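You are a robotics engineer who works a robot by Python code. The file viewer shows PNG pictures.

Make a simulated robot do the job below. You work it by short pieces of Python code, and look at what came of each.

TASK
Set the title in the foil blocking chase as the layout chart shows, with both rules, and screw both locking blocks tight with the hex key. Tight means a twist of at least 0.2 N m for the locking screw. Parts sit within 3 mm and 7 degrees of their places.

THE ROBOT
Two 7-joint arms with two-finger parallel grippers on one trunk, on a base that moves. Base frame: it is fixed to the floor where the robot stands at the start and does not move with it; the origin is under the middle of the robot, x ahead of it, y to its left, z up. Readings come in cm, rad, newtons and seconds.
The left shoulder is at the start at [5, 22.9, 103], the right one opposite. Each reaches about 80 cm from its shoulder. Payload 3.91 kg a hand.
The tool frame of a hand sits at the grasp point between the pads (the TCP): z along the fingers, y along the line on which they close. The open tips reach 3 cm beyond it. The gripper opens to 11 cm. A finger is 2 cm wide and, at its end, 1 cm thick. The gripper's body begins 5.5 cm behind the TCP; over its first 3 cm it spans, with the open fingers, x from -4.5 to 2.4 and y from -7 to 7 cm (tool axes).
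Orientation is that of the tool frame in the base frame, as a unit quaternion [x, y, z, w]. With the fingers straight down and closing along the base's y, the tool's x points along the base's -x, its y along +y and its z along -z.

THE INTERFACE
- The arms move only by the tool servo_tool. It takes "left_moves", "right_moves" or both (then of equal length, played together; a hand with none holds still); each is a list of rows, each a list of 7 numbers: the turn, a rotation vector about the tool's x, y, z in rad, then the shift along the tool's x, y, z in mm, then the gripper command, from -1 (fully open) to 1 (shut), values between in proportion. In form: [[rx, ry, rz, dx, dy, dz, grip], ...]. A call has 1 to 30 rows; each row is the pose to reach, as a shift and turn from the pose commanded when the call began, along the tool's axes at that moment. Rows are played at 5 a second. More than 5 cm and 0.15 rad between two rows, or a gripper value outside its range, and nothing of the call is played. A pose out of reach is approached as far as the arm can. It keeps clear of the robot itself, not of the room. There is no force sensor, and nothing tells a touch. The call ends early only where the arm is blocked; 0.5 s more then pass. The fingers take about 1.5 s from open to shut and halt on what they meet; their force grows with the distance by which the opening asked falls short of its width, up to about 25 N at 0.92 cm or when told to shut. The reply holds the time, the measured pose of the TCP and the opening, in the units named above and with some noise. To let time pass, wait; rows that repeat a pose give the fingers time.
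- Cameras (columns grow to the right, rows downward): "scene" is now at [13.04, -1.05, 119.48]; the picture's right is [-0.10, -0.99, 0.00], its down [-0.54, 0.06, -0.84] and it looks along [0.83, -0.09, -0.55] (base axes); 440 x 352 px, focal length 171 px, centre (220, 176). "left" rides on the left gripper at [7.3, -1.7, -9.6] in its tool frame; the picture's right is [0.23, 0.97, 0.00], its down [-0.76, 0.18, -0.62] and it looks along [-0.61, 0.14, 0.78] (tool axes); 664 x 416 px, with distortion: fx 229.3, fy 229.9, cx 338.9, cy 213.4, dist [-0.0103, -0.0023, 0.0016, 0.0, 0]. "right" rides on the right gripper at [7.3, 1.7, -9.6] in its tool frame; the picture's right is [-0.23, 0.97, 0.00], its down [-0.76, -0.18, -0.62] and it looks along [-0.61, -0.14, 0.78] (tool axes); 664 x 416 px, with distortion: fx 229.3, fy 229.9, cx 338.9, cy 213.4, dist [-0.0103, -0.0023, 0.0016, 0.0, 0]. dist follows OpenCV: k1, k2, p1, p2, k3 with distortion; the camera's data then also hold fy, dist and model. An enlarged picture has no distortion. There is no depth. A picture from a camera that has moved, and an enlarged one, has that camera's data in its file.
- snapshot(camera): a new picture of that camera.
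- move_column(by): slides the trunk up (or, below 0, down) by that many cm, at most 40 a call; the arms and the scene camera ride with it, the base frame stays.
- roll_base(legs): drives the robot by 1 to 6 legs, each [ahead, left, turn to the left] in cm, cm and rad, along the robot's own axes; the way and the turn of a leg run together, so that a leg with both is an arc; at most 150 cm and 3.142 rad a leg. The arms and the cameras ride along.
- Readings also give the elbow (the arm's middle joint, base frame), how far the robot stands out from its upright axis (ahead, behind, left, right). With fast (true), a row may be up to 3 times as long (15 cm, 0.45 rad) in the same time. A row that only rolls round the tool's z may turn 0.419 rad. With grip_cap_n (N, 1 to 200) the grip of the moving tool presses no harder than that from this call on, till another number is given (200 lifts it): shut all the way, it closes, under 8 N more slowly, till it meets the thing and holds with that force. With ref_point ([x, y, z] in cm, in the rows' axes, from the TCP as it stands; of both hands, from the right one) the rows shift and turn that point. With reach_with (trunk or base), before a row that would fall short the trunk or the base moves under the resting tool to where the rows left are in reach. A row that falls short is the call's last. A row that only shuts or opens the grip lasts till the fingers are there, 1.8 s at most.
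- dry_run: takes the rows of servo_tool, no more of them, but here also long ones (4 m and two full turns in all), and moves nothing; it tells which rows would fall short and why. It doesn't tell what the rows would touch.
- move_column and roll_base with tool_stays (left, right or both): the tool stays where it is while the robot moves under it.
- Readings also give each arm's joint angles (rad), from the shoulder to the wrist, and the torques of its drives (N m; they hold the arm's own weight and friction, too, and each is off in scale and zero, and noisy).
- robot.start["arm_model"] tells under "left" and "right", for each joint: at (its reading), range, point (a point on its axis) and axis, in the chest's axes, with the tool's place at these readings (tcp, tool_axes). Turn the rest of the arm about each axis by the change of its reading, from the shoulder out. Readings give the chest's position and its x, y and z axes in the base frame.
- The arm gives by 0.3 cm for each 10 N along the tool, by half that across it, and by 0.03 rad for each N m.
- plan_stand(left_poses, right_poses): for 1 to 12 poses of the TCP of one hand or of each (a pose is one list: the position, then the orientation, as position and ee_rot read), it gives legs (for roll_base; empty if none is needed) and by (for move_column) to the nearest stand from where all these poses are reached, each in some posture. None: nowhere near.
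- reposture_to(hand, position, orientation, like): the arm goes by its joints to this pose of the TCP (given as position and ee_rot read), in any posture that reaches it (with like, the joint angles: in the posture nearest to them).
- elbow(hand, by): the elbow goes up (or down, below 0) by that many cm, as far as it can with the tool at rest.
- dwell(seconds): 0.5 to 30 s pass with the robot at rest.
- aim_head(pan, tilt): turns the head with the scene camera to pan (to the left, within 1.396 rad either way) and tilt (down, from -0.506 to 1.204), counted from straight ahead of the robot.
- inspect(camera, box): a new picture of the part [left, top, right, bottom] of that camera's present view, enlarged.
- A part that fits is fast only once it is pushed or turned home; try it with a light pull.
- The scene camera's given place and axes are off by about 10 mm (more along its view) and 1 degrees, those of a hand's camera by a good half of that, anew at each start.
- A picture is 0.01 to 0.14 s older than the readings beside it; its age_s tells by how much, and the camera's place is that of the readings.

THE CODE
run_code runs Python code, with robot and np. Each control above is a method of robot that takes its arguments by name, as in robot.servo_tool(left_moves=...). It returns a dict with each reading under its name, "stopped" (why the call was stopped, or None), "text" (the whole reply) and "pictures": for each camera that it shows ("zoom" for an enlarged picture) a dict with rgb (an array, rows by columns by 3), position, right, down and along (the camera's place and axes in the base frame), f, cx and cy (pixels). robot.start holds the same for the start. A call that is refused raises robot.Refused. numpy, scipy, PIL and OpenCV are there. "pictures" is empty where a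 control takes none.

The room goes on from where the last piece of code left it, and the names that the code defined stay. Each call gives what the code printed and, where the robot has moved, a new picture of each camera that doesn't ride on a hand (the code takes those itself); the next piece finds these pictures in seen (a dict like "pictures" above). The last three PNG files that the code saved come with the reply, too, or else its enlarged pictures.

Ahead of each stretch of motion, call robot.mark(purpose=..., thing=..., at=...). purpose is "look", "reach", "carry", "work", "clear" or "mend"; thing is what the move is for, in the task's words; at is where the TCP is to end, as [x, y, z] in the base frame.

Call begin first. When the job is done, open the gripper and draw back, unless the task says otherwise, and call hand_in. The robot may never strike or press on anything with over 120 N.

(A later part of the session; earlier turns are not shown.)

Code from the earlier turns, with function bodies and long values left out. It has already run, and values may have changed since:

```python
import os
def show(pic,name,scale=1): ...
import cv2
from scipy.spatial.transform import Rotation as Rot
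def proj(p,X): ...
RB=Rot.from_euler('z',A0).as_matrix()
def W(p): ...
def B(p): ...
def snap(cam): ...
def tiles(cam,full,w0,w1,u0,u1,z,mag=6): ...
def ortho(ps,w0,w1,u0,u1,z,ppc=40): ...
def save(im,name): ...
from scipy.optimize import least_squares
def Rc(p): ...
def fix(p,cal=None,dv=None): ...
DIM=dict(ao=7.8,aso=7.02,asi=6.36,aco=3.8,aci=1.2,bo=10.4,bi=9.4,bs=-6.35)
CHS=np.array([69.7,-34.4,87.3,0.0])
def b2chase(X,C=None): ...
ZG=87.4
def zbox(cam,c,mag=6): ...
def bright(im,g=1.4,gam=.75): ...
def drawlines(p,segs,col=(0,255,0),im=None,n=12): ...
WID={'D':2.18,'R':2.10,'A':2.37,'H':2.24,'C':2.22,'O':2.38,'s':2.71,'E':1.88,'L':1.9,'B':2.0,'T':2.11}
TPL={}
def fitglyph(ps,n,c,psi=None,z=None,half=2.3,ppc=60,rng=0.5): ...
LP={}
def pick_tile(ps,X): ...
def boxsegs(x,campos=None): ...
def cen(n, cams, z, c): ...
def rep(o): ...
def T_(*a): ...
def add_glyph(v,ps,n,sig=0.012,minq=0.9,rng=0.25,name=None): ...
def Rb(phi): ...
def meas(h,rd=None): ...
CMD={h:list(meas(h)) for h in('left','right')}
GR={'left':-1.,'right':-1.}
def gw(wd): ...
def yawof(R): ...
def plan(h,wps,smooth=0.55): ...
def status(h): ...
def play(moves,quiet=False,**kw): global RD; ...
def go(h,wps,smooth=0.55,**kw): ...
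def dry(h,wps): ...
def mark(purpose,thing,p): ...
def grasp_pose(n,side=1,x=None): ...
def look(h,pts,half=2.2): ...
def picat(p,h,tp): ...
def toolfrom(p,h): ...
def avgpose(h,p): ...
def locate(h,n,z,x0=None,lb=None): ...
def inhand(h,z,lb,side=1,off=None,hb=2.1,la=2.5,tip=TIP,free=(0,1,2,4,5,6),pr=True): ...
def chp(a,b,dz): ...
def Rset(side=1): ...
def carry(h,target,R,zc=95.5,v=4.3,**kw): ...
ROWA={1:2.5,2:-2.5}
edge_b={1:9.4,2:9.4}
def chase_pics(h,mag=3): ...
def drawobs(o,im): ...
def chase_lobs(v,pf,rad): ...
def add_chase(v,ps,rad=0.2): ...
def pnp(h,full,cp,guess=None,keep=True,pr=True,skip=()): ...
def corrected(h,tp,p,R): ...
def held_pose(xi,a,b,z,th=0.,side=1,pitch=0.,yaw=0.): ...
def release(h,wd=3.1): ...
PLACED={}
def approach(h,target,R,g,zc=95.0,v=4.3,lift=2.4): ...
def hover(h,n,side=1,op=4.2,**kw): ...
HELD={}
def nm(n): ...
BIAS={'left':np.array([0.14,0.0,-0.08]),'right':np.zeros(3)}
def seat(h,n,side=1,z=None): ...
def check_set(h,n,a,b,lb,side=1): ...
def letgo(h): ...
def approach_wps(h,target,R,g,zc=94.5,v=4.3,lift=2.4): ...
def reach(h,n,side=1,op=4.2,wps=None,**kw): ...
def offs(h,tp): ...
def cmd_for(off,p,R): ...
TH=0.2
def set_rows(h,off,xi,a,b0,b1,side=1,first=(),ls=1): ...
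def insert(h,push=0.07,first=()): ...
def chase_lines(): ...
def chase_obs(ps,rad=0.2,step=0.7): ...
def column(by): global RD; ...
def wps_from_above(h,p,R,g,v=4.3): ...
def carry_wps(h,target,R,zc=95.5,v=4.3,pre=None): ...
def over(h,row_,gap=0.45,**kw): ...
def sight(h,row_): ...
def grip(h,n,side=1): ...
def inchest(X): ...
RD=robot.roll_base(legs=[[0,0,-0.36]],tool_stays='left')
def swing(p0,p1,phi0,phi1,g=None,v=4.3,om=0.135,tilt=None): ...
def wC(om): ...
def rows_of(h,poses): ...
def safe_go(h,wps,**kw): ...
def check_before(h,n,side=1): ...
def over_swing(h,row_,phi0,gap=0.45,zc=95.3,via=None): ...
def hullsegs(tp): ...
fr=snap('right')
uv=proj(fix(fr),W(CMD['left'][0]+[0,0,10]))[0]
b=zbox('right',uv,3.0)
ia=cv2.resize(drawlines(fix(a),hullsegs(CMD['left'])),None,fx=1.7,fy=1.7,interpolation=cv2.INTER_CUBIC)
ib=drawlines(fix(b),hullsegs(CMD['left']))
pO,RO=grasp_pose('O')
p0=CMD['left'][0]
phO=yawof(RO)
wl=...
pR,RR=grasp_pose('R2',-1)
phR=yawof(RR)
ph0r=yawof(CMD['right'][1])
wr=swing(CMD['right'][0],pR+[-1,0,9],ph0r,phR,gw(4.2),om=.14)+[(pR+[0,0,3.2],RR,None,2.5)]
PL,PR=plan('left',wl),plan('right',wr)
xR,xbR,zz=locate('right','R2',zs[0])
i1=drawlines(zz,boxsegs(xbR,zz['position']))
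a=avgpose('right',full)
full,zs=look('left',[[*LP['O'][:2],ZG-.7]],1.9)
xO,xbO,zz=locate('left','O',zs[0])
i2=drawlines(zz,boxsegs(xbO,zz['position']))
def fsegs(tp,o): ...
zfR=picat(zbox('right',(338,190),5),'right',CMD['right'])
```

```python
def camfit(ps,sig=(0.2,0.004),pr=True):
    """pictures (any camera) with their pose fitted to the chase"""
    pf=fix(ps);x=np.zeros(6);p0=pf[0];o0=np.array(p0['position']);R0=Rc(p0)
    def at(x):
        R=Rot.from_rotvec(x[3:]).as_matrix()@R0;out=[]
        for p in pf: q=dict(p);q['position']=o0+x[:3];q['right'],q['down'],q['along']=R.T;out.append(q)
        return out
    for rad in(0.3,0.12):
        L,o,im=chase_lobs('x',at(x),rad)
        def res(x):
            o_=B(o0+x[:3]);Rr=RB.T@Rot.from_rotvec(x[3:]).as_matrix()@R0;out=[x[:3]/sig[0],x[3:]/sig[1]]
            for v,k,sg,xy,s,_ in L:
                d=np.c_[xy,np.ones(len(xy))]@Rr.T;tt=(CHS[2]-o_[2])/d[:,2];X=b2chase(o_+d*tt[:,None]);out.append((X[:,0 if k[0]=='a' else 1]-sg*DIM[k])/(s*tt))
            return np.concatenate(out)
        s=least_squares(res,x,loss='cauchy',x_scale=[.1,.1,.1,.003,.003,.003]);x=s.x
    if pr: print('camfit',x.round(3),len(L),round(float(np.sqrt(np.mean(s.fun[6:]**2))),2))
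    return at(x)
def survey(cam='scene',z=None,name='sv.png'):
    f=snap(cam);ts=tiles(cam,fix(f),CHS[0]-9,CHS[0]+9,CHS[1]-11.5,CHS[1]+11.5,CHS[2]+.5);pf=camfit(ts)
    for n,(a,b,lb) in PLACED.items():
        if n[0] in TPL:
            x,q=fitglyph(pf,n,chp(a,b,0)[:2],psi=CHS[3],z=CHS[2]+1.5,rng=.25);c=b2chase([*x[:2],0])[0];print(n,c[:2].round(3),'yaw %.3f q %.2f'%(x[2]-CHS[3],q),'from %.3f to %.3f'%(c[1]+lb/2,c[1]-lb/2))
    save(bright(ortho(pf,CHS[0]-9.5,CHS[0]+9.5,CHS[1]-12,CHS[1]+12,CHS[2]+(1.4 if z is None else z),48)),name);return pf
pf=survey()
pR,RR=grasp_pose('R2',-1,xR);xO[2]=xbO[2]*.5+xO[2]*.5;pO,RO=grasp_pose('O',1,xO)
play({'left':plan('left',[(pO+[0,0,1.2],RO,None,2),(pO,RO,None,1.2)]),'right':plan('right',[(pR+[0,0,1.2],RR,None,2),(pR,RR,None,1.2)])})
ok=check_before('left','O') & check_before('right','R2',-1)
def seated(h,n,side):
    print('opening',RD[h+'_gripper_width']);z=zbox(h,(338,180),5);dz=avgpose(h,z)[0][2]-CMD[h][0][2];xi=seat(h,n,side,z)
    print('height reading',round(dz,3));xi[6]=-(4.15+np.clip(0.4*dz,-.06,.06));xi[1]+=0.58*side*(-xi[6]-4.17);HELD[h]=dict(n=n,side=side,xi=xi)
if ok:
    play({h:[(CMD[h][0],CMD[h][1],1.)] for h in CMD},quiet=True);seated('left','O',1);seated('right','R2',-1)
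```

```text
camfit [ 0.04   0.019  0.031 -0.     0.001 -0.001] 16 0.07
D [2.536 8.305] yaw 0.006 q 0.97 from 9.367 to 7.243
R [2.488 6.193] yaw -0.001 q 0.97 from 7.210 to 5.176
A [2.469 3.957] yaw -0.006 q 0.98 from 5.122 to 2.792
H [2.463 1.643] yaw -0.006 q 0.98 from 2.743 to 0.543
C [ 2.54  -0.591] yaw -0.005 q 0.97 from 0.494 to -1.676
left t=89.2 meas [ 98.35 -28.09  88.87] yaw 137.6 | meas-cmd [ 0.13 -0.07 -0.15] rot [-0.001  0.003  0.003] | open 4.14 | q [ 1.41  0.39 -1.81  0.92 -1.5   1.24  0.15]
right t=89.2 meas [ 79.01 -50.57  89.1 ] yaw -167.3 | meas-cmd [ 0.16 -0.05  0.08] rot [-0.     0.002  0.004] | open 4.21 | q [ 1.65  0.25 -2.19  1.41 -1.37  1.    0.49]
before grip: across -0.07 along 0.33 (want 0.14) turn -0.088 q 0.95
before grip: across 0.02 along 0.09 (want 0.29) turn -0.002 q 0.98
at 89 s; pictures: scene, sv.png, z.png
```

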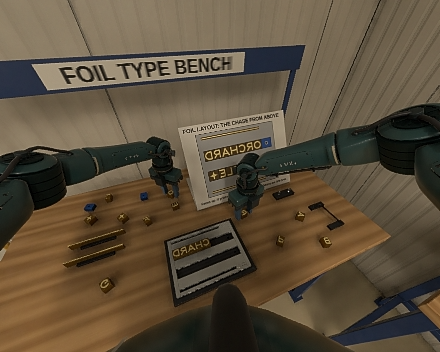

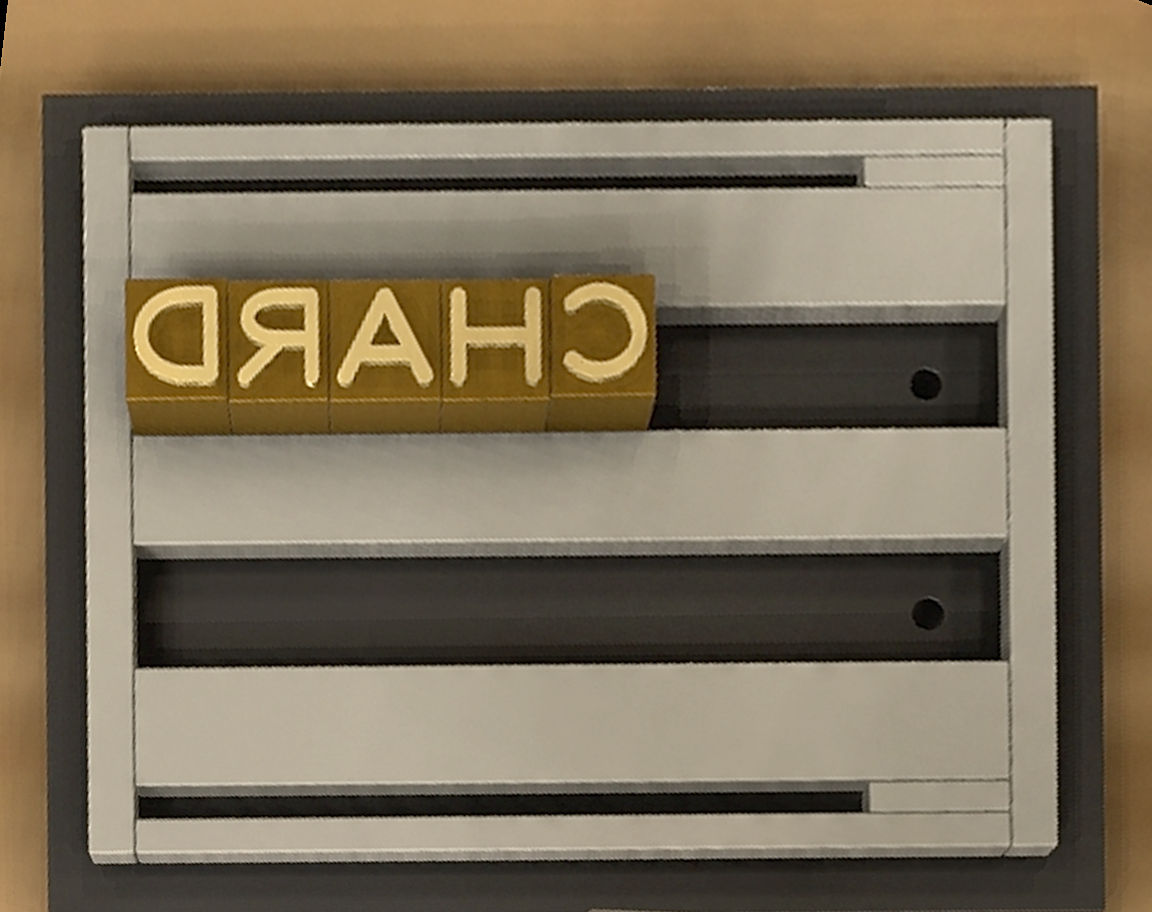

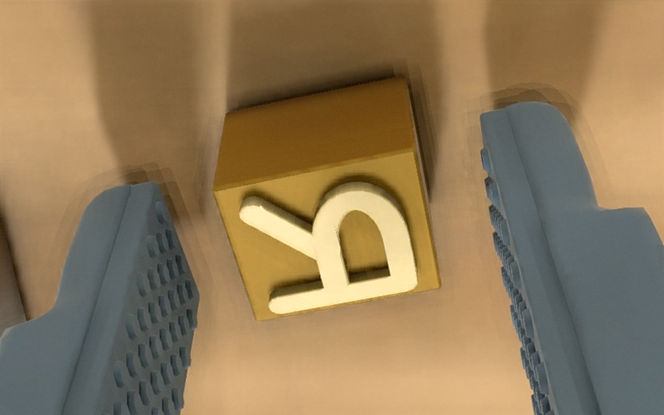

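```python
WID.update(D=2.15,R=2.08,A=2.39,H=2.24,C=2.22,O=2.39,s=2.7,E=1.88,L=1.88,B=2.0,T=2.08)
edge_b[1]=-0.588-1.11
sh=-CMD['right'][1][:,0]*0.2
play({'right':[(CMD['right'][0]+sh,CMD['right'][1],GR['right']),(CMD['right'][0]+sh,CMD['right'][1],1.)],'left':[(CMD['left'][0],CMD['left'][1],GR['left']),(CMD['left'][0],CMD['left'][1],1.)]})
seated('left','O',1);os.rename('z.png','z1.png');seated('right','R2',-1)
print(HELD)
```

```text
right t=90.0 meas [ 78.59 -50.53  89.09] yaw -167.3 | meas-cmd [-0.06  0.03  0.07] rot [-0.     0.002  0.004] | open 2.49 | q [ 1.65  0.26 -2.19  1.42 -1.38  1.    0.5 ]
left t=90.0 meas [ 98.38 -28.14  89.07] yaw 137.6 | meas-cmd [ 0.16 -0.12  0.05] rot [-0.002  0.001  0.003] | open 2.50 | q [ 1.41  0.39 -1.81  0.91 -1.5   1.24  0.15]
opening 2.5
in hand [-1.000e-02  2.560e-01 -3.000e-03  2.532e+00  2.349e+00 -2.050e+00
 -4.260e+00] 0.005 50
glyph in hand [-0.027  0.278 -0.009] 0.92
height reading -0.016
opening 2.49
in hand [-0.032  0.426 -0.011  2.516  1.976 -2.05  -4.268] 0.003 51
glyph in hand [-0.006  0.397 -0.006] 0.95
height reading 0.09
{'left': {'n': 'O', 'side': 1, 'xi': array([ 0.        ,  0.28313339,  0.        ,  2.5       ,  2.39      ,
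       -2.07      , -4.14373061])}, 'right': {'n': 'R2', 'side': -1, 'xi': array([ 0.        ,  0.36806575,  0.        ,  2.5       ,  2.08      ,
       -2.07      , -4.1858547 ])}}
at 90 s; pictures: scene, z1.png, z.png
```

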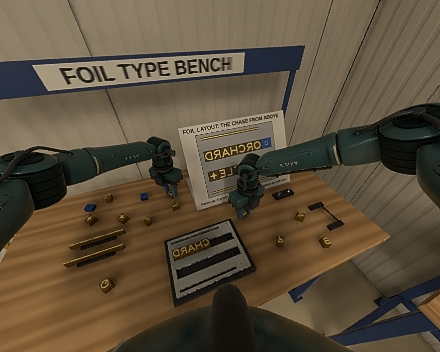

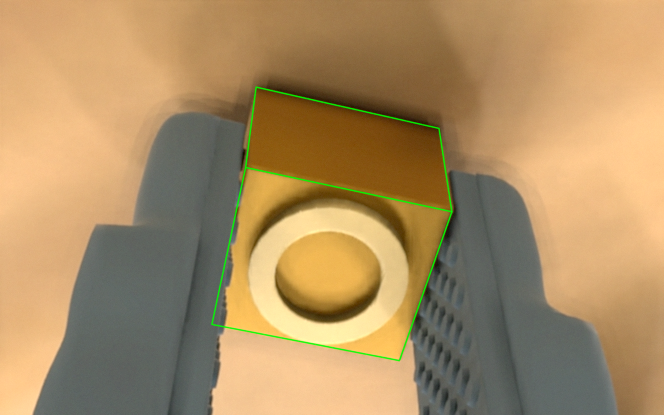

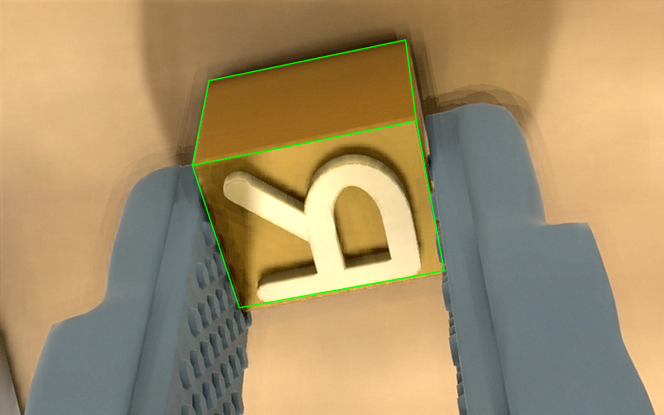

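```python
BIAS['right']=np.array([.05,-.08,.03])
over_swing('right',1,yawof(CMD['right'][1]))
```

```text
rows 14
right t=93.3 meas [ 73.2  -37.58  91.97] yaw -89.3 | meas-cmd [-0.07  0.03  0.11] rot [ 0.    -0.003  0.003] | open 2.49 | q [ 1.62  0.05 -2.03  1.47 -1.3   1.23 -0.62]
hand in chase [ 3.193 -3.584  4.85 ] sd [0.008 0.025 0.015] vis-cmd [ 0.041 -0.108  0.027] [ 0.0021 -0.0019  0.0013] lines 11 rms 0.57
foot at [ 2.369 -3.209  0.746] gap to neighbour 0.47
at 93 s; pictures: scene, o.png
```

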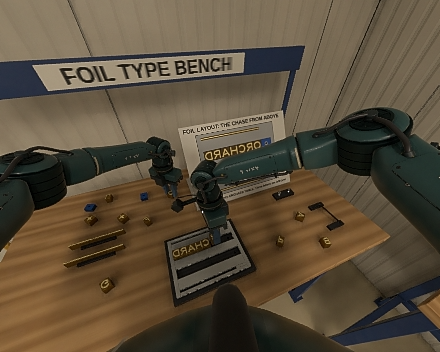

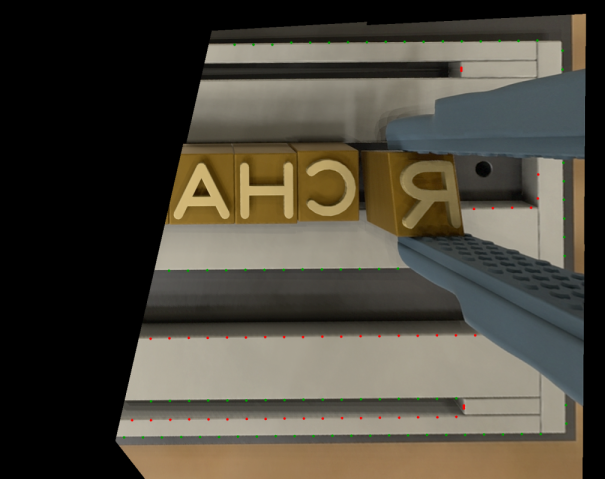

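```python
z=picat(zbox('right',(330,110),3),'right',HELD['right']['tp']);good_=True
for n,b in [('C',-.59),('H',1.643)]:
    x,q=fitglyph(z,n,chp(2.5,b,0)[:2],psi=CHS[3],z=CHS[2]+1.5,rng=.25);c=b2chase([*x[:2],0])[0];print(n,c[:2].round(3),q);good_&=abs(c[0]-2.5)<.1 and abs(c[1]-b)<.1
if good_ and insert('right',push=.07): letgo('right')
```

```text
C [ 2.534 -0.622] 0.971370279788971
H [2.464 1.611] 0.9791286587715149
right t=95.4 meas [ 72.6  -37.2   90.48] yaw -89.4 | meas-cmd [ 0.02 -0.13  0.07] rot [0.002 0.001 0.004] | open 2.49 | q [ 1.65  0.07 -2.09  1.65 -1.52  1.05 -0.4 ]
hand in chase [ 2.5   -3.175  3.354] sd [0.007 0.021 0.01 ] vis-cmd [ 0.043 -0.248 -0.023] [0.0016 0.0011 0.0039] lines 13 rms 0.53
foot z -0.832 left face -1.767 neighbour -1.698 OK
hand in chase [ 2.44  -3.021  3.253] sd [0.008 0.021 0.01 ] vis-cmd [-0.019 -0.094 -0.125] [0.0012 0.0014 0.0046] lines 13 rms 0.5
R2 glyph at [ 2.486 -2.769] yaw 0.011 q 0.96 gap 0.031
edge now -3.809
at 96 s; pictures: scene, set.png
```

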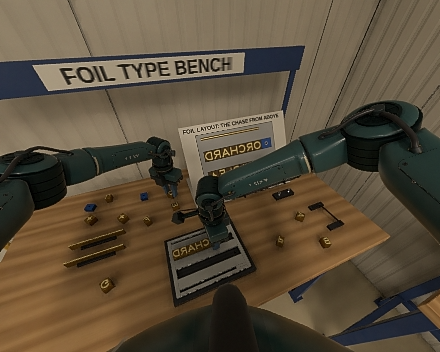

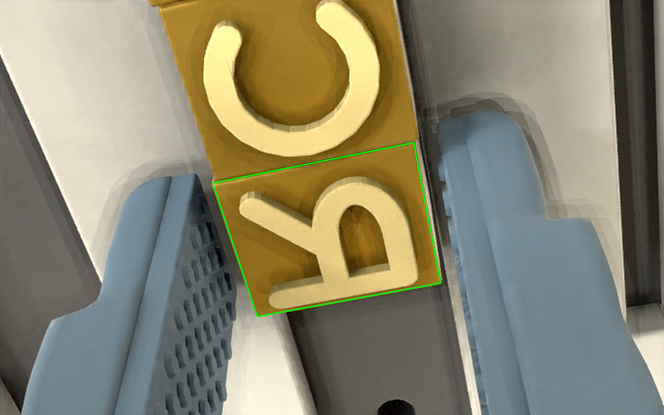

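```python
edge_b[1]=-3.78
def hover_target(h,row_,gap=.45):
    H_=HELD[h];xi=H_['xi'];p,R=held_pose(xi,ROWA[row_]-.13,edge_b[row_]-gap-xi[4]/2,0.75,TH,H_['side']);return p-BIAS[h],R
def both(wl,wr,delay_l=0,delay_r=0):
    PL=[(CMD['left'][0],CMD['left'][1],GR['left'])]*delay_l+plan('left',wl);PR=[(CMD['right'][0],CMD['right'][1],GR['right'])]*delay_r+plan('right',wr)
    n=max(len(PL),len(PR));PL+=[PL[-1]]*(n-len(PL));PR+=[PR[-1]]*(n-len(PR));k=int(np.ceil(n/30))
    print('rows',n,'closest hands',round(min(np.linalg.norm(a[0]-b[0]) for a,b in zip(PL,PR)),1))
    t=robot.dry_run(left_moves=rows_of('left',PL[::-1][::k][::-1]),right_moves=rows_of('right',PR[::-1][::k][::-1]))['text']
    if 'every row' not in t: raise RuntimeError(t)
    return play({'left':PL,'right':PR})
BIAS['left']=np.array([.08,-.15,-.05])
p,R=hover_target('left',1);p0=CMD['left'][0]
wl=[(p0+[0,0,1.5],None,None,1.8),(p0+[-1,1.8,4.6],None,None,2.5),([91,-26,95.3],Rb(np.radians(122)),None,3.6),([p[0]+1.5,p[1]+1,95.3],Rset(),None,3.8),(p+[0,0,1.8],R,None,2.5),(p,R,None,2)]
pB,RBq=grasp_pose('B',-1);pB=pB-BIAS['right']*[1,1,0]
wr=approach_wps('right',pB,RBq,gw(4.2))
mark('carry','letter O',held_pose(HELD['left']['xi'],2.5,edge_b[1]-1.2,-.8)[0])
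both(wl,wr);sight('left',1);okB=check_before('right','B',-1)
```

```text
rows 15 closest hands 27.2
left t=99.3 meas [ 73.25 -39.86  92.04] yaw 90.6 | meas-cmd [-0.   -0.17  0.14] rot [-0.003 -0.005  0.002] | open 2.50 | q [ 1.43  0.28 -1.78  1.59 -1.51  1.3   0.09]
right t=99.3 meas [ 60.39 -69.94  89.1 ] yaw -103.8 | meas-cmd [0.13 0.01 0.08] rot [ 0.003 -0.001  0.003] | open 4.17 | q [ 1.64  1.14 -2.16  1.93 -1.74  1.07 -0.87]
hand in chase [ 3.168 -5.744  4.857] sd [0.008 0.01  0.016] vis-cmd [ 0.055 -0.186 -0.004] [-0.0038 -0.0035  0.0023] lines 13 rms 0.2
foot at [ 2.358 -5.478  0.792] gap to neighbour 0.5
before grip: across 0.00 along 0.24 (want 0.32) turn 0.001 q 0.92
at 99 s; pictures: scene, o.png, z.png
```

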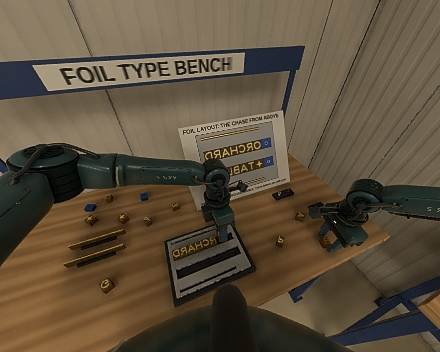

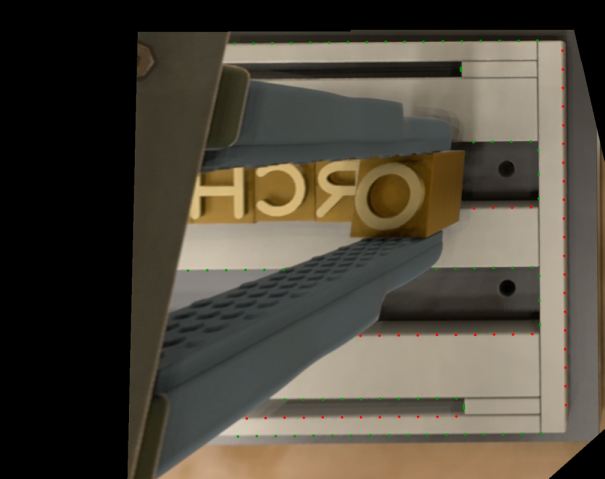

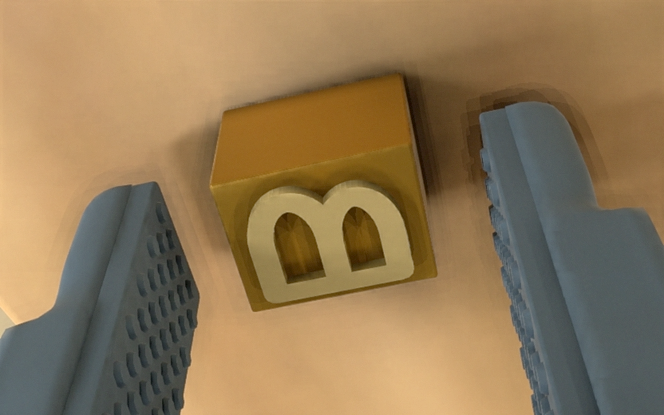

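```python
def letgo(h,also=None):
    H_=HELD[h];r_=H_['row'];lb=H_['xi'][4];mark('clear',nm(H_['n']),CMD[h][0]+[0,0,3])
    mv={h:[(CMD[h][0],CMD[h][1],gw(3.1))]}
    if also: mv[also]=[(CMD[also][0],CMD[also][1],1.)]
    play(mv,quiet=True)
    c=check_set(h,H_['n'],ROWA[r_],edge_b[r_]-lb/2,lb,1);edge_b[r_]=c[1]-lb/2;print('edge now',round(edge_b[r_],3))
if insert('left',push=.07):
    letgo('left',also='right' if okB else None)
    if okB: seated('right','B',-1)
```

```text
left t=101.4 meas [ 72.64 -39.31  90.44] yaw 90.6 | meas-cmd [ 0.06 -0.17  0.02] rot [-0.002 -0.005  0.005] | open 2.50 | q [ 1.47  0.25 -1.89  1.7  -1.72  1.25  0.3 ]
hand in chase [ 2.548 -5.202  3.367] sd [0.007 0.007 0.01 ] vis-cmd [ 0.104 -0.199 -0.019] [-0.0025 -0.0019  0.0041] lines 15 rms 0.22
foot z -0.777 left face -3.724 neighbour -3.78 OK
hand in chase [ 2.563 -5.198  3.362] sd [0.007 0.007 0.011] vis-cmd [ 0.118 -0.195 -0.024] [-0.0017 -0.0015  0.004 ] lines 15 rms 0.23
O glyph at [ 2.539 -4.976] yaw -0.017 q 0.97 gap 0.001
edge now -6.171
opening 2.47
in hand [ 1.800e-02  2.410e-01  2.000e-03  2.553e+00  1.974e+00 -2.050e+00
 -4.175e+00] 0.003 56
glyph in hand [-0.007  0.255  0.003] 0.86
height reading 0.049
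at 102 s; pictures: scene, set.png, z.png
```

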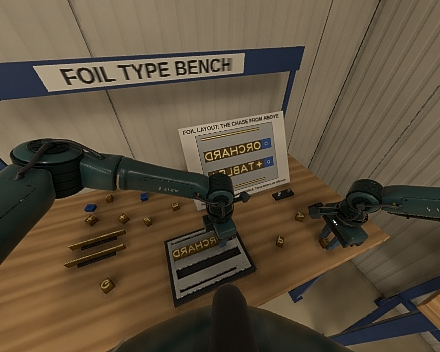

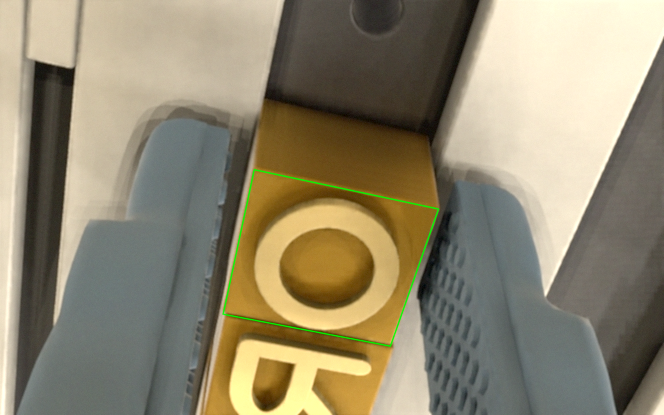

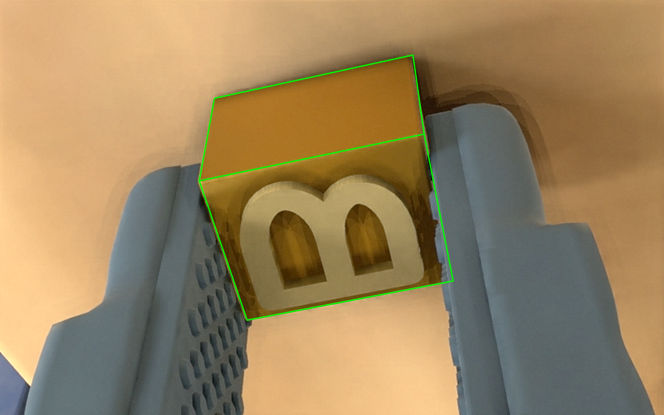

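```python
PB={'left':np.array([.08,-.1,-.05]),'right':np.array([.08,-.03,.04])}
def reach(h,n,side=1,op=4.2,**kw):
    p,R=grasp_pose(n,side);mark('reach',nm(n),p)
    safe_go(h,approach_wps(h,p-PB[h],R,gw(op),**kw));return check_before(h,n,side)
def grip(h,n,side=1):
    play({h:[(CMD[h][0],CMD[h][1],1.0)]},quiet=True);seated(h,n,side)
if reach('left','s2'):
    grip('left','s2')
    if abs(RD['left_gripper_width']-2.49)<.06: over_swing('left',2,yawof(CMD['left'][1]))
```

```text
left t=105.5 meas [ 92.9  -10.26  89.  ] yaw 38.3 | meas-cmd [ 0.06 -0.1  -0.07] rot [-0.004  0.001 -0.001] | open 4.17 | q [ 1.48  0.98 -1.92  1.51 -1.6   1.14 -1.56]
before grip: across -0.04 along -0.01 (want 0.00) turn 0.002 q 0.98
opening 2.47
in hand [ 0.028 -0.043  0.011  2.513  2.658 -2.05  -4.123] 0.004 56
glyph in hand [ 0.017 -0.077 -0.   ] 0.96
height reading 0.059
rows 14
left t=110.2 meas [ 68.2  -26.57  91.85] yaw 90.5 | meas-cmd [ 0.05 -0.2  -0.08] rot [-0.003 -0.003  0.   ] | open 2.47 | q [ 1.46  0.68 -1.89  2.13 -1.65  1.24  0.24]
hand in chase [-1.803  7.722  4.811] sd [0.013 0.019 0.009] vis-cmd [ 0.077 -0.083 -0.08 ] [-0.0021 -0.     -0.001 ] lines 9 rms 0.33
foot at [-2.632  7.66   0.72 ] gap to neighbour 0.39
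at 110 s; pictures: scene, z.png, o.png
```

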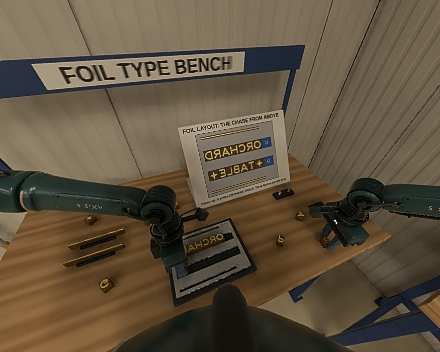

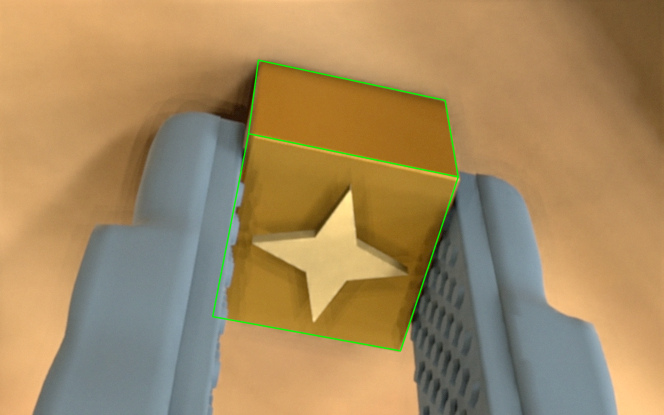

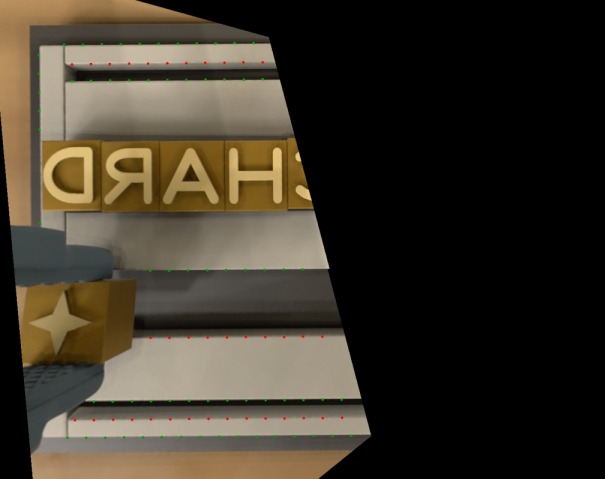

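```python
edge_b[2]=9.39
if insert('left',push=.08):
    letgo('left')
    p,R=grasp_pose('E');mark('reach','letter E',p);p=p-PB['left'];p0=CMD['left'][0];print(p,np.degrees(yawof(R)))
    wps=[(p0+[0,0,2.4],None,None,2.0),(p0+[1.5,0,4.8],None,None,3.2),([89,-26.5,94.3],R,gw(4.0),4),([*p[:2],92.4],R,None,2.5),(p+[0,0,1.0],R,None,2),(p,R,None,1.2)]
    safe_go('left',wps);ok=check_before('left','E')
```

```text
left t=112.3 meas [ 67.32 -26.08  90.58] yaw 90.5 | meas-cmd [-0.12 -0.15  0.08] rot [-0.012 -0.001 -0.002] | open 2.47 | q [ 1.45  0.63 -1.97  2.23 -1.95  1.26  0.48]
hand in chase [-2.513  8.053  3.461] sd [0.011 0.019 0.011] vis-cmd [ 0.065 -0.204 -0.001] [-0.0095  0.0008 -0.002 ] lines 9 rms 0.37
foot z -0.713 left face 9.348 neighbour 9.39 OK
hand in chase [-2.478  8.143  3.342] sd [0.009 0.017 0.01 ] vis-cmd [ 0.099 -0.114 -0.12 ] [-0.0001 -0.003  -0.0013] lines 9 rms 0.38
s2 glyph at [-2.507  8.06 ] yaw -0.006 q 0.9 gap -0.02
edge now 6.71
[ 91.13252971 -28.44134042  89.06583029] 8.787316199327993
left t=117.0 meas [ 91.16 -28.65  88.95] yaw 8.6 | meas-cmd [ 0.03 -0.21 -0.12] rot [-0.004 -0.002 -0.003] | open 4.02 | q [ 1.45  0.52 -1.88  1.33 -1.59  1.19 -1.79]
before grip: across -0.08 along 0.48 (want 0.38) turn 0.005 q 0.94
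at 117 s; pictures: scene, set.png, z.png
```

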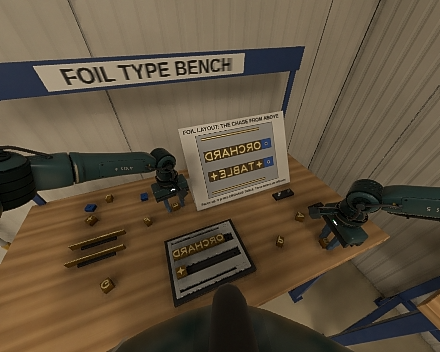

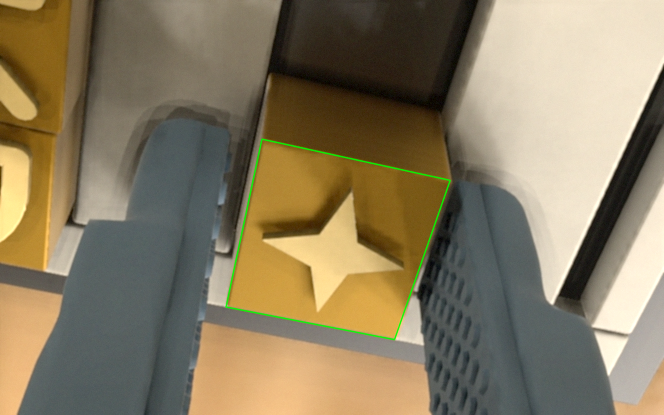

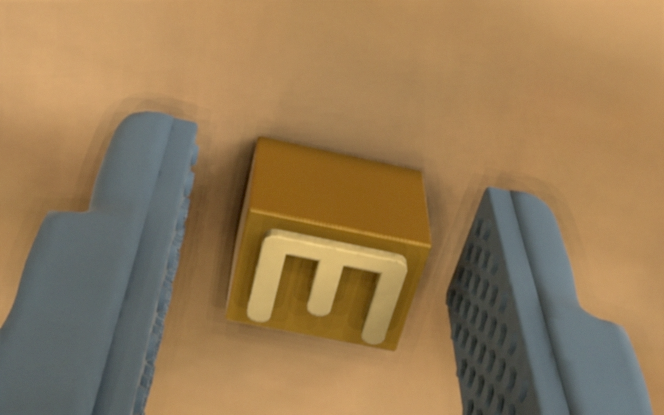

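```python
edge_b[2]=6.69;BIAS['left']=np.array([.08,-.12,-.06])
if ok:
    grip('left','E');over_swing('left',2,yawof(CMD['left'][1]))
```

```text
opening 2.46
in hand [-0.054  0.583 -0.     2.486  1.849 -2.05  -4.276] 0.005 49
glyph in hand [-0.019  0.497 -0.002] 0.91
height reading -0.148
rows 14
left t=121.1 meas [ 68.17 -29.31  91.62] yaw 90.7 | meas-cmd [ 0.02 -0.08 -0.24] rot [-0.002  0.     0.005] | open 2.46 | q [ 1.46  0.58 -1.89  2.05 -1.63  1.22  0.26]
hand in chase [-1.844  4.811  4.643] sd [0.009 0.023 0.008] vis-cmd [ 0.053 -0.138 -0.176] [-0.0023  0.0015  0.0011] lines 9 rms 0.29
foot at [-2.664  5.272  0.634] gap to neighbour 0.48
at 121 s; pictures: scene, z.png, o.png
```

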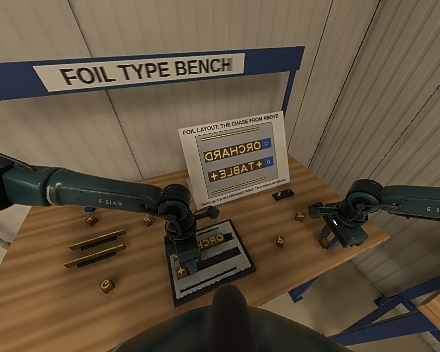

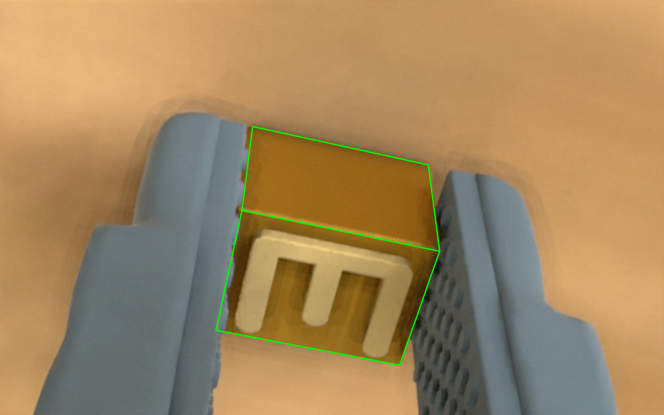

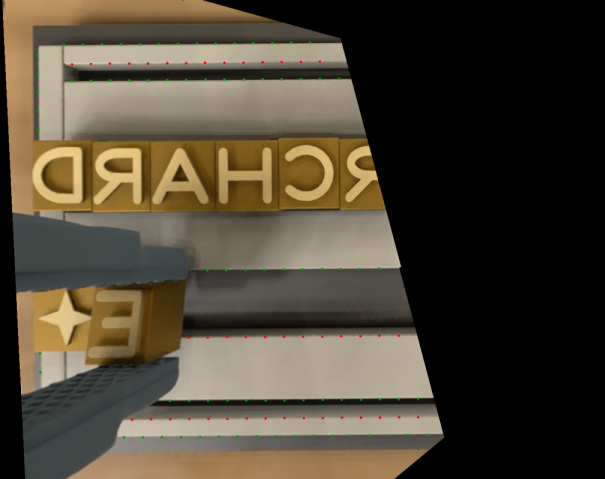

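```python
def reach_swing(h,n,phi1,side=1,op=4.2,zc=94.5,p=None,thing=None):
    pp,R=grasp_pose(n,side) if p is None else (p,Rb(phi1));mark('reach',thing or nm(n),pp);p=pp-PB[h];p0=CMD[h][0];phi0=yawof(CMD[h][1])
    phi1=yawof(R)+2*np.pi*np.round((phi1-yawof(R))/2/np.pi);e=p[:2]-p0[:2];e/=np.linalg.norm(e);dirn=np.sign(phi1-phi0);k=min(.12,abs(phi1-phi0)/4)
    wps=[(p0+[0,0,2.2],None,None,2.0),([*(p0[:2]+e),zc],Rb(phi0+dirn*k),None,3,.147)]
    wps+=swing([*(p0[:2]+e),zc],[*(p[:2]-e),zc],phi0+dirn*k,phi1-dirn*k,gw(op),om=.147)
    wps+=[(p+[0,0,3.2],R,None,2.5,.147),(p+[0,0,1.0],R,None,2),(p,R,None,1.2)]
    print('rows',len(plan(h,wps)));safe_go(h,wps)
if insert('left',push=.08):
    letgo('left');reach_swing('left','L',np.radians(265));ok=check_before('left','L')
```

```text
left t=123.1 meas [ 67.55 -28.88  90.4 ] yaw 90.6 | meas-cmd [ 0.06 -0.2  -0.08] rot [-0.005  0.004  0.003] | open 2.46 | q [ 1.49  0.52 -1.98  2.16 -1.88  1.24  0.5 ]
hand in chase [-2.436  5.304  3.341] sd [0.011 0.12  0.01 ] vis-cmd [ 0.118 -0.192 -0.1  ] [-0.0037  0.0045  0.0013] lines 8 rms 0.34
foot z -0.75 left face 6.715 neighbour 6.69 OK
hand in chase [-2.397  5.398  3.345] sd [0.011 0.023 0.01 ] vis-cmd [ 0.155 -0.098 -0.096] [-0.0037  0.0037  0.0013] lines 9 rms 0.35
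E glyph at [-2.454  5.768] yaw -0.003 q 0.93 gap -0.018
edge now 4.828
rows 26
left t=129.2 meas [105.14  -4.36  89.22] yaw -95.0 | meas-cmd [ 0.06 -0.14  0.15] rot [-0.006  0.001  0.004] | open 4.16 | q [ 1.37  0.73 -1.76  0.71 -1.41  1.25  1.81]
before grip: across -0.02 along 0.37 (want 0.38) turn -0.015 q 0.95
at 129 s; pictures: scene, set.png, z.png
```

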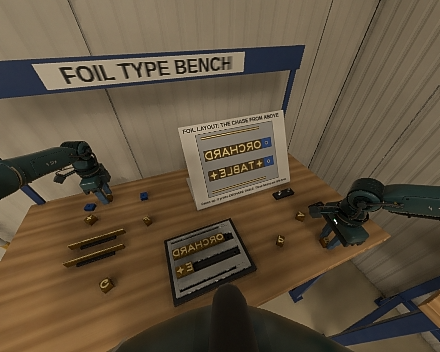

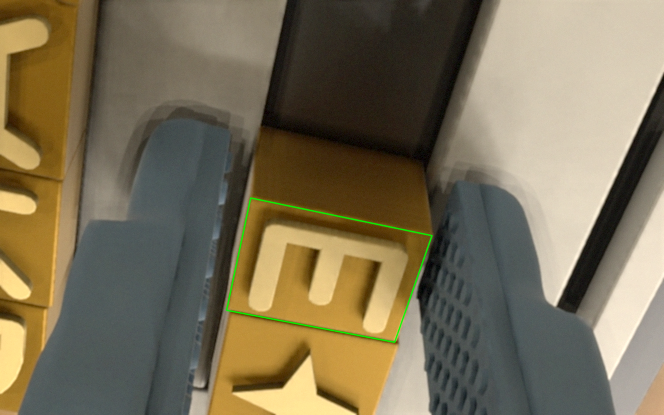

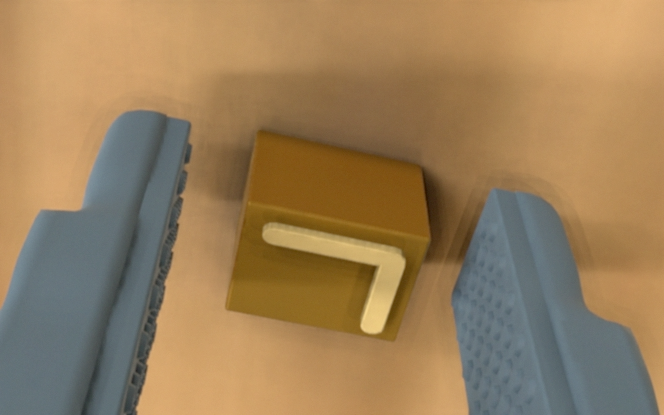

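```python
edge_b[2]=4.81
LM={'D':(2.536,8.305),'R':(2.488,6.193),'A':(2.469,3.957),'H':(2.463,1.643),'C':(2.54,-.591)}
_pnp=pnp
def pnp(h,full,cp,**kw):
    tp,o,im=_pnp(h,full,cp,**kw)
    if not any(k[0]=='b' and len(X)>=2 for k,s,X,w_ in o):
        pc=picat(cp,h,tp);cb=b2chase(B(pc[0]['position']))[0];e=[]
        for n in sorted(LM,key=lambda n:abs(LM[n][1]-cb[1]-4*np.sign(b2chase(tp[0])[0][1]-cb[1])))[:2]:
            x,q=fitglyph(pc,n,chp(*LM[n],0)[:2],psi=CHS[3],z=CHS[2]+1.5,rng=.25)
            if q>.9: e.append(LM[n][1]-b2chase([*x[:2],0])[0][1])
        if e: tp=(tp[0]+[0,np.mean(e),0],tp[1]);print('   shifted along the line by',np.round(e,3))
    return tp,o,im
if ok:
    grip('left','L');over_swing('left',2,yawof(CMD['left'][1])+2*np.pi)
```

```text
opening 2.5
in hand [-0.033  0.445 -0.005  2.493  1.778 -2.05  -4.269] 0.004 53
glyph in hand [ 0.005  0.378 -0.025] 0.89
height reading 0.017
rows 25
left t=135.9 meas [ 68.34 -31.01  91.86] yaw 90.7 | meas-cmd [ 0.17  0.01 -0.06] rot [-0.004 -0.001  0.005] | open 2.50 | q [ 1.45  0.52 -1.87  2.   -1.62  1.23  0.27]
hand in chase [-1.772  3.049  4.764] sd [0.009 0.028 0.008] vis-cmd [ 0.112 -0.1   -0.12 ] [-0.0024  0.      0.0044] lines 10 rms 0.33
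foot at [-2.599  3.426  0.689] gap to neighbour 0.44
at 136 s; pictures: scene, z.png, o.png
```

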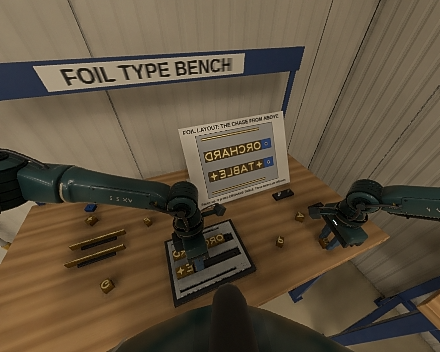

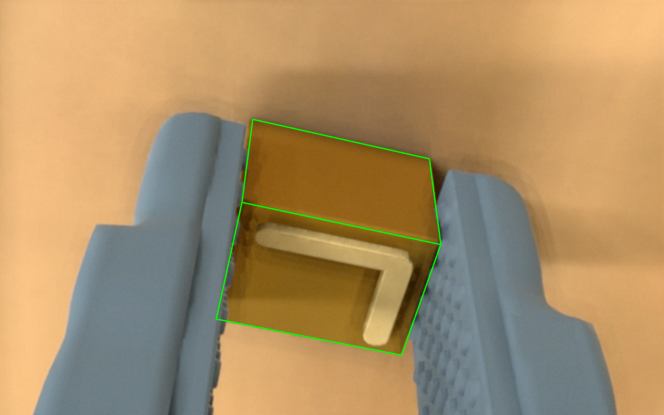

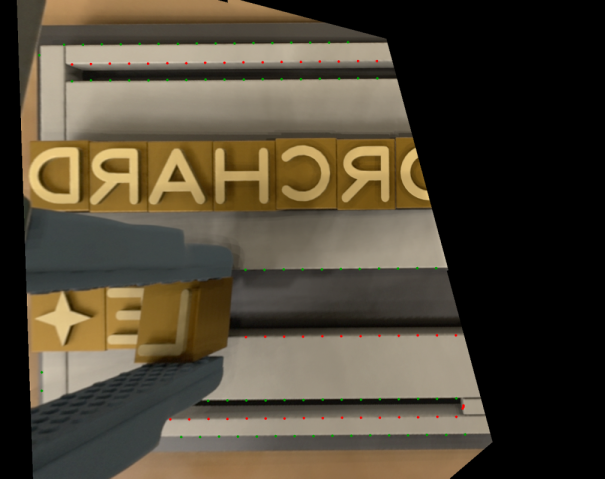

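```python
def reach_wps(h,pp,R,phi1,op=4.2,zc=94.5):
    p=pp-PB[h];p0=CMD[h][0];phi0=yawof(CMD[h][1])
    phi1=yawof(R)+2*np.pi*np.round((phi1-yawof(R))/2/np.pi);e=p[:2]-p0[:2];e/=np.linalg.norm(e);dirn=np.sign(phi1-phi0);k=min(.12,abs(phi1-phi0)/4)
    wps=[(p0+[0,0,2.2],None,None,2.0),([*(p0[:2]+e),zc],Rb(phi0+dirn*k),None,3,.147)]
    wps+=swing([*(p0[:2]+e),zc],[*(p[:2]-e),zc],phi0+dirn*k,phi1-dirn*k,gw(op),om=.147)
    return wps+[(p+[0,0,3.2],R,None,2.5,.147),(p+[0,0,1.0],R,None,2),(p,R,None,1.2)]
def over_wps(h,p,R,phi0,side,zc=95.3):
    p0=CMD[h][0];phi1=CHS[3]+side*np.pi/2
    dirn=np.sign(phi1-phi0);ph_a=phi0+dirn*min(.2,abs(phi1-phi0)/4);ph_b=phi1-dirn*min(.25,abs(phi1-phi0)/4)
    wps=[(p0+[0,0,1.5],None,None,1.8),(p0+[0,0,4.5],Rb(ph_a),None,2.5,.147)]
    q0=np.array([*p0[:2],zc-.5]);q1=np.array([p[0],p[1],zc]);q1[:2]+=(q0[:2]-q1[:2])/np.linalg.norm(q0[:2]-q1[:2])*1.0
    return wps+swing(q0,q1,ph_a,ph_b,om=.147)+[(p+[0,0,1.8],R,None,2.5,.147),(p,R,None,2)]
if insert('left',push=.08):
    letgo('left')
    BIAS['right']=np.array([.04,-.08,0.0])
    wl=reach_wps('left',*grasp_pose('T'),np.radians(279));wr=over_wps('right',*hover_target('right',2),yawof(CMD['right'][1]),-1)
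    mark('carry','letter B',held_pose(HELD['right']['xi'],-2.5,edge_b[2]-1,-.8,0,-1)[0])
    both(wl,wr,delay_r=9);okT=check_before('left','T');sight('right',2)
```

```text
left t=138.0 meas [ 67.63 -30.65  90.55] yaw 90.5 | meas-cmd [ 0.19 -0.12  0.04] rot [-0.004 -0.001  0.004] | open 2.50 | q [ 1.46  0.47 -1.95  2.1  -1.88  1.26  0.5 ]
hand in chase [-2.49   3.476  3.46 ] sd [0.011 0.027 0.01 ] vis-cmd [ 0.123 -0.184 -0.013] [-0.005   0.0001  0.0019] lines 9 rms 0.31
foot z -0.697 left face 4.806 neighbour 4.81 OK
hand in chase [-2.471  3.596  3.356] sd [0.011 0.12  0.01 ] vis-cmd [ 0.141 -0.064 -0.117] [-0.0051  0.0008  0.0025] lines 9 rms 0.94
   shifted along the line by [-0.031 -0.024]
L glyph at [-2.5    3.871] yaw -0.008 q 0.88 gap -0.001
edge now 2.931
rows 28 closest hands 40.1
left t=144.4 meas [72.48 20.16 88.98] yaw -81.3 | meas-cmd [-0.09 -0.08 -0.09] rot [-0.004 -0.001  0.001] | open 4.20 | q [ 1.61  2.07 -2.09  1.9  -1.75  1.12  1.96]
right t=144.4 meas [ 68.17 -32.8   91.98] yaw -89.5 | meas-cmd [-0.06  0.05  0.11] rot [-0.    -0.003  0.   ] | open 2.47 | q [ 1.51  0.04 -1.89  1.64 -1.46  1.32 -0.37]
before grip: across -0.02 along 0.48 (want 0.28) turn 0.002 q 0.92
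hand in chase [-1.834  1.357  4.834] sd [0.016 0.012 0.006] vis-cmd [ 0.006  0.032 -0.003] [-0.0003 -0.0033 -0.0021] lines 11 rms 0.29
foot at [-2.649  1.593  0.745] gap to neighbour 0.34
at 144 s; pictures: scene, set.png, z.png, o.png
```

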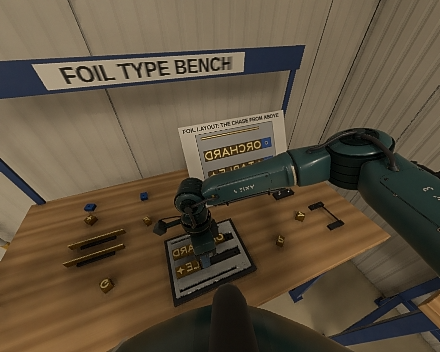

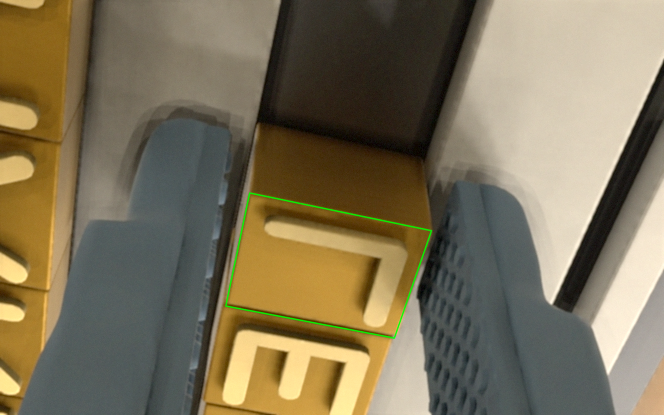

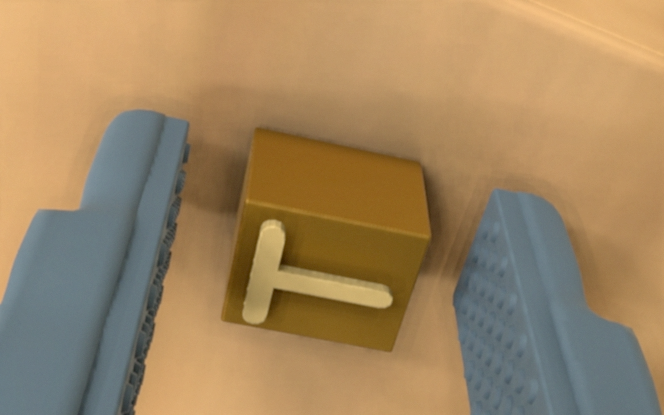

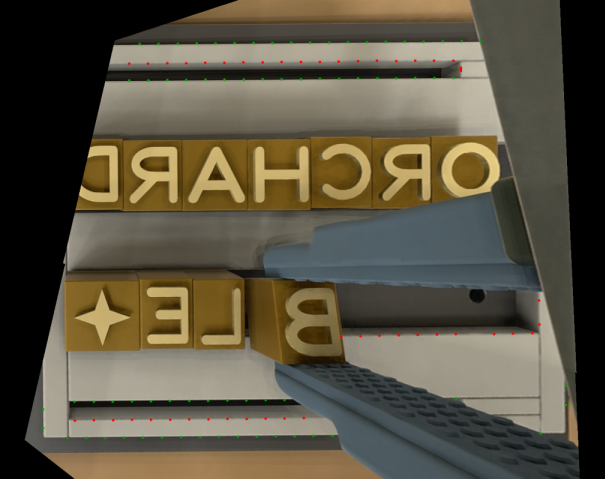

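```python
if insert('right',push=.06):
    letgo('right',also='left' if okT else None)
    if okT: seated('left','T',1)
    mark('reach','letter A',grasp_pose('A2',-1)[0])
    safe_go('right',reach_wps('right',*grasp_pose('A2',-1),np.radians(-228)));ok=check_before('right','A2',-1)
```

```text
right t=146.5 meas [ 67.68 -32.62  90.57] yaw -89.5 | meas-cmd [ 0.11 -0.17  0.14] rot [ 0.006  0.002 -0.003] | open 2.47 | q [ 1.53  0.05 -1.96  1.79 -1.7   1.2  -0.18]
hand in chase [-2.439  1.654  3.372] sd [0.017 0.008 0.011] vis-cmd [ 0.068 -0.07  -0.02 ] [ 0.0051  0.0027 -0.0017] lines 9 rms 0.31
foot z -0.798 left face 2.89 neighbour 2.931 OK
hand in chase [-2.456  1.676  3.384] sd [0.013 0.008 0.01 ] vis-cmd [ 0.051 -0.048 -0.007] [ 0.0018 -0.0038 -0.0016] lines 11 rms 0.32
B glyph at [-2.456  1.937] yaw 0.005 q 0.96 gap -0.005
edge now 0.937
opening 2.49
in hand [-0.025  0.466  0.007  2.55   2.003 -2.05  -4.284] 0.003 54
glyph in hand [-0.029  0.417 -0.   ] 0.82
height reading -0.094
right t=152.0 meas [ 70.76 -68.94  88.99] yaw 132.1 | meas-cmd [-0.03 -0.09  0.01] rot [0.005 0.002 0.004] | open 4.15 | q [ 1.52  0.83 -1.98  1.57 -1.6   1.12  1.22]
before grip: across -0.14 along 0.01 (want 0.12) turn -0.004 q 0.97
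at 152 s; pictures: scene, set.png, z.png
```

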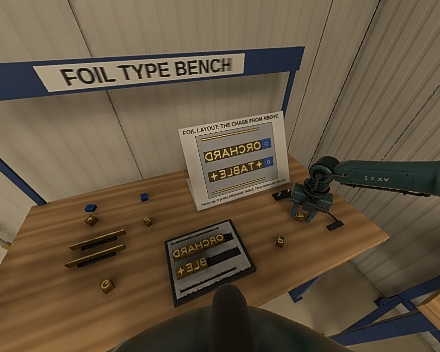

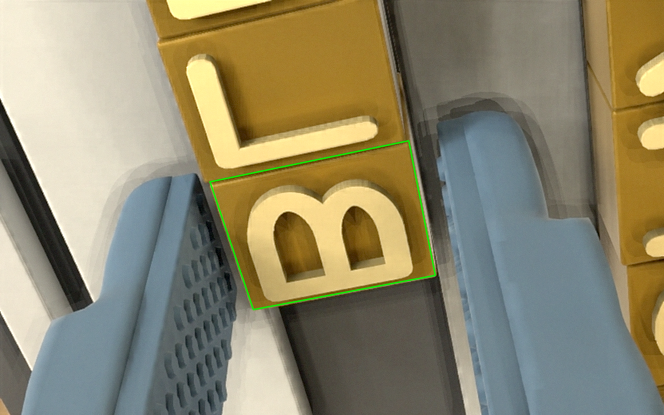

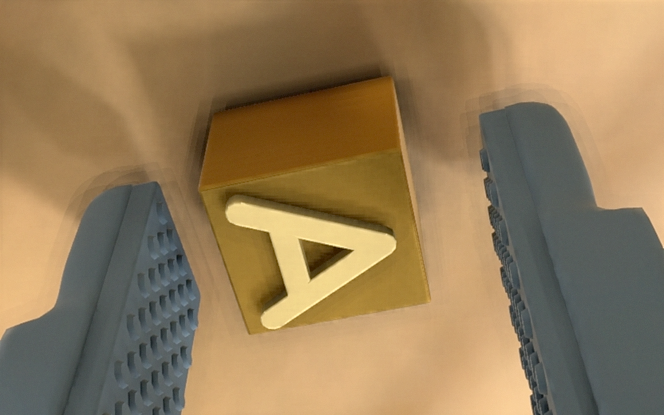

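```python
STORE={}
f=snap('right');tpa=avgpose('right',f);STORE['keyA']=(picat(f,'right',tpa),picat(tiles('right',fix(f),61,74,-82,-74,86.3,3),'right',tpa));show(f,'h.png',1.2)
if ok:
    grip('right','A2',-1);BIAS['right']=np.array([.03,-.03,0.0]);over_swing('right',2,yawof(CMD['right'][1])-2*np.pi)
```

```text
opening 2.49
in hand [-0.008  0.055 -0.008  2.563  2.364 -2.05  -4.157] 0.003 56
glyph in hand [-0.019  0.018  0.002] 0.91
height reading -0.017
rows 21
right t=157.4 meas [ 68.28 -34.99  91.88] yaw -89.4 | meas-cmd [ 0.02 -0.12  0.03] rot [ 0.004 -0.001  0.001] | open 2.49 | q [ 1.51  0.09 -1.9   1.66 -1.48  1.31 -0.4 ]
hand in chase [-1.806 -0.811  4.765] sd [0.015 0.029 0.008] vis-cmd [ 0.032 -0.12  -0.046] [ 0.0049 -0.0021  0.0007] lines 12 rms 0.27
foot at [-2.62  -0.779  0.702] gap to neighbour 0.52
at 157 s; pictures: scene, h.png, z.png, o.png
```

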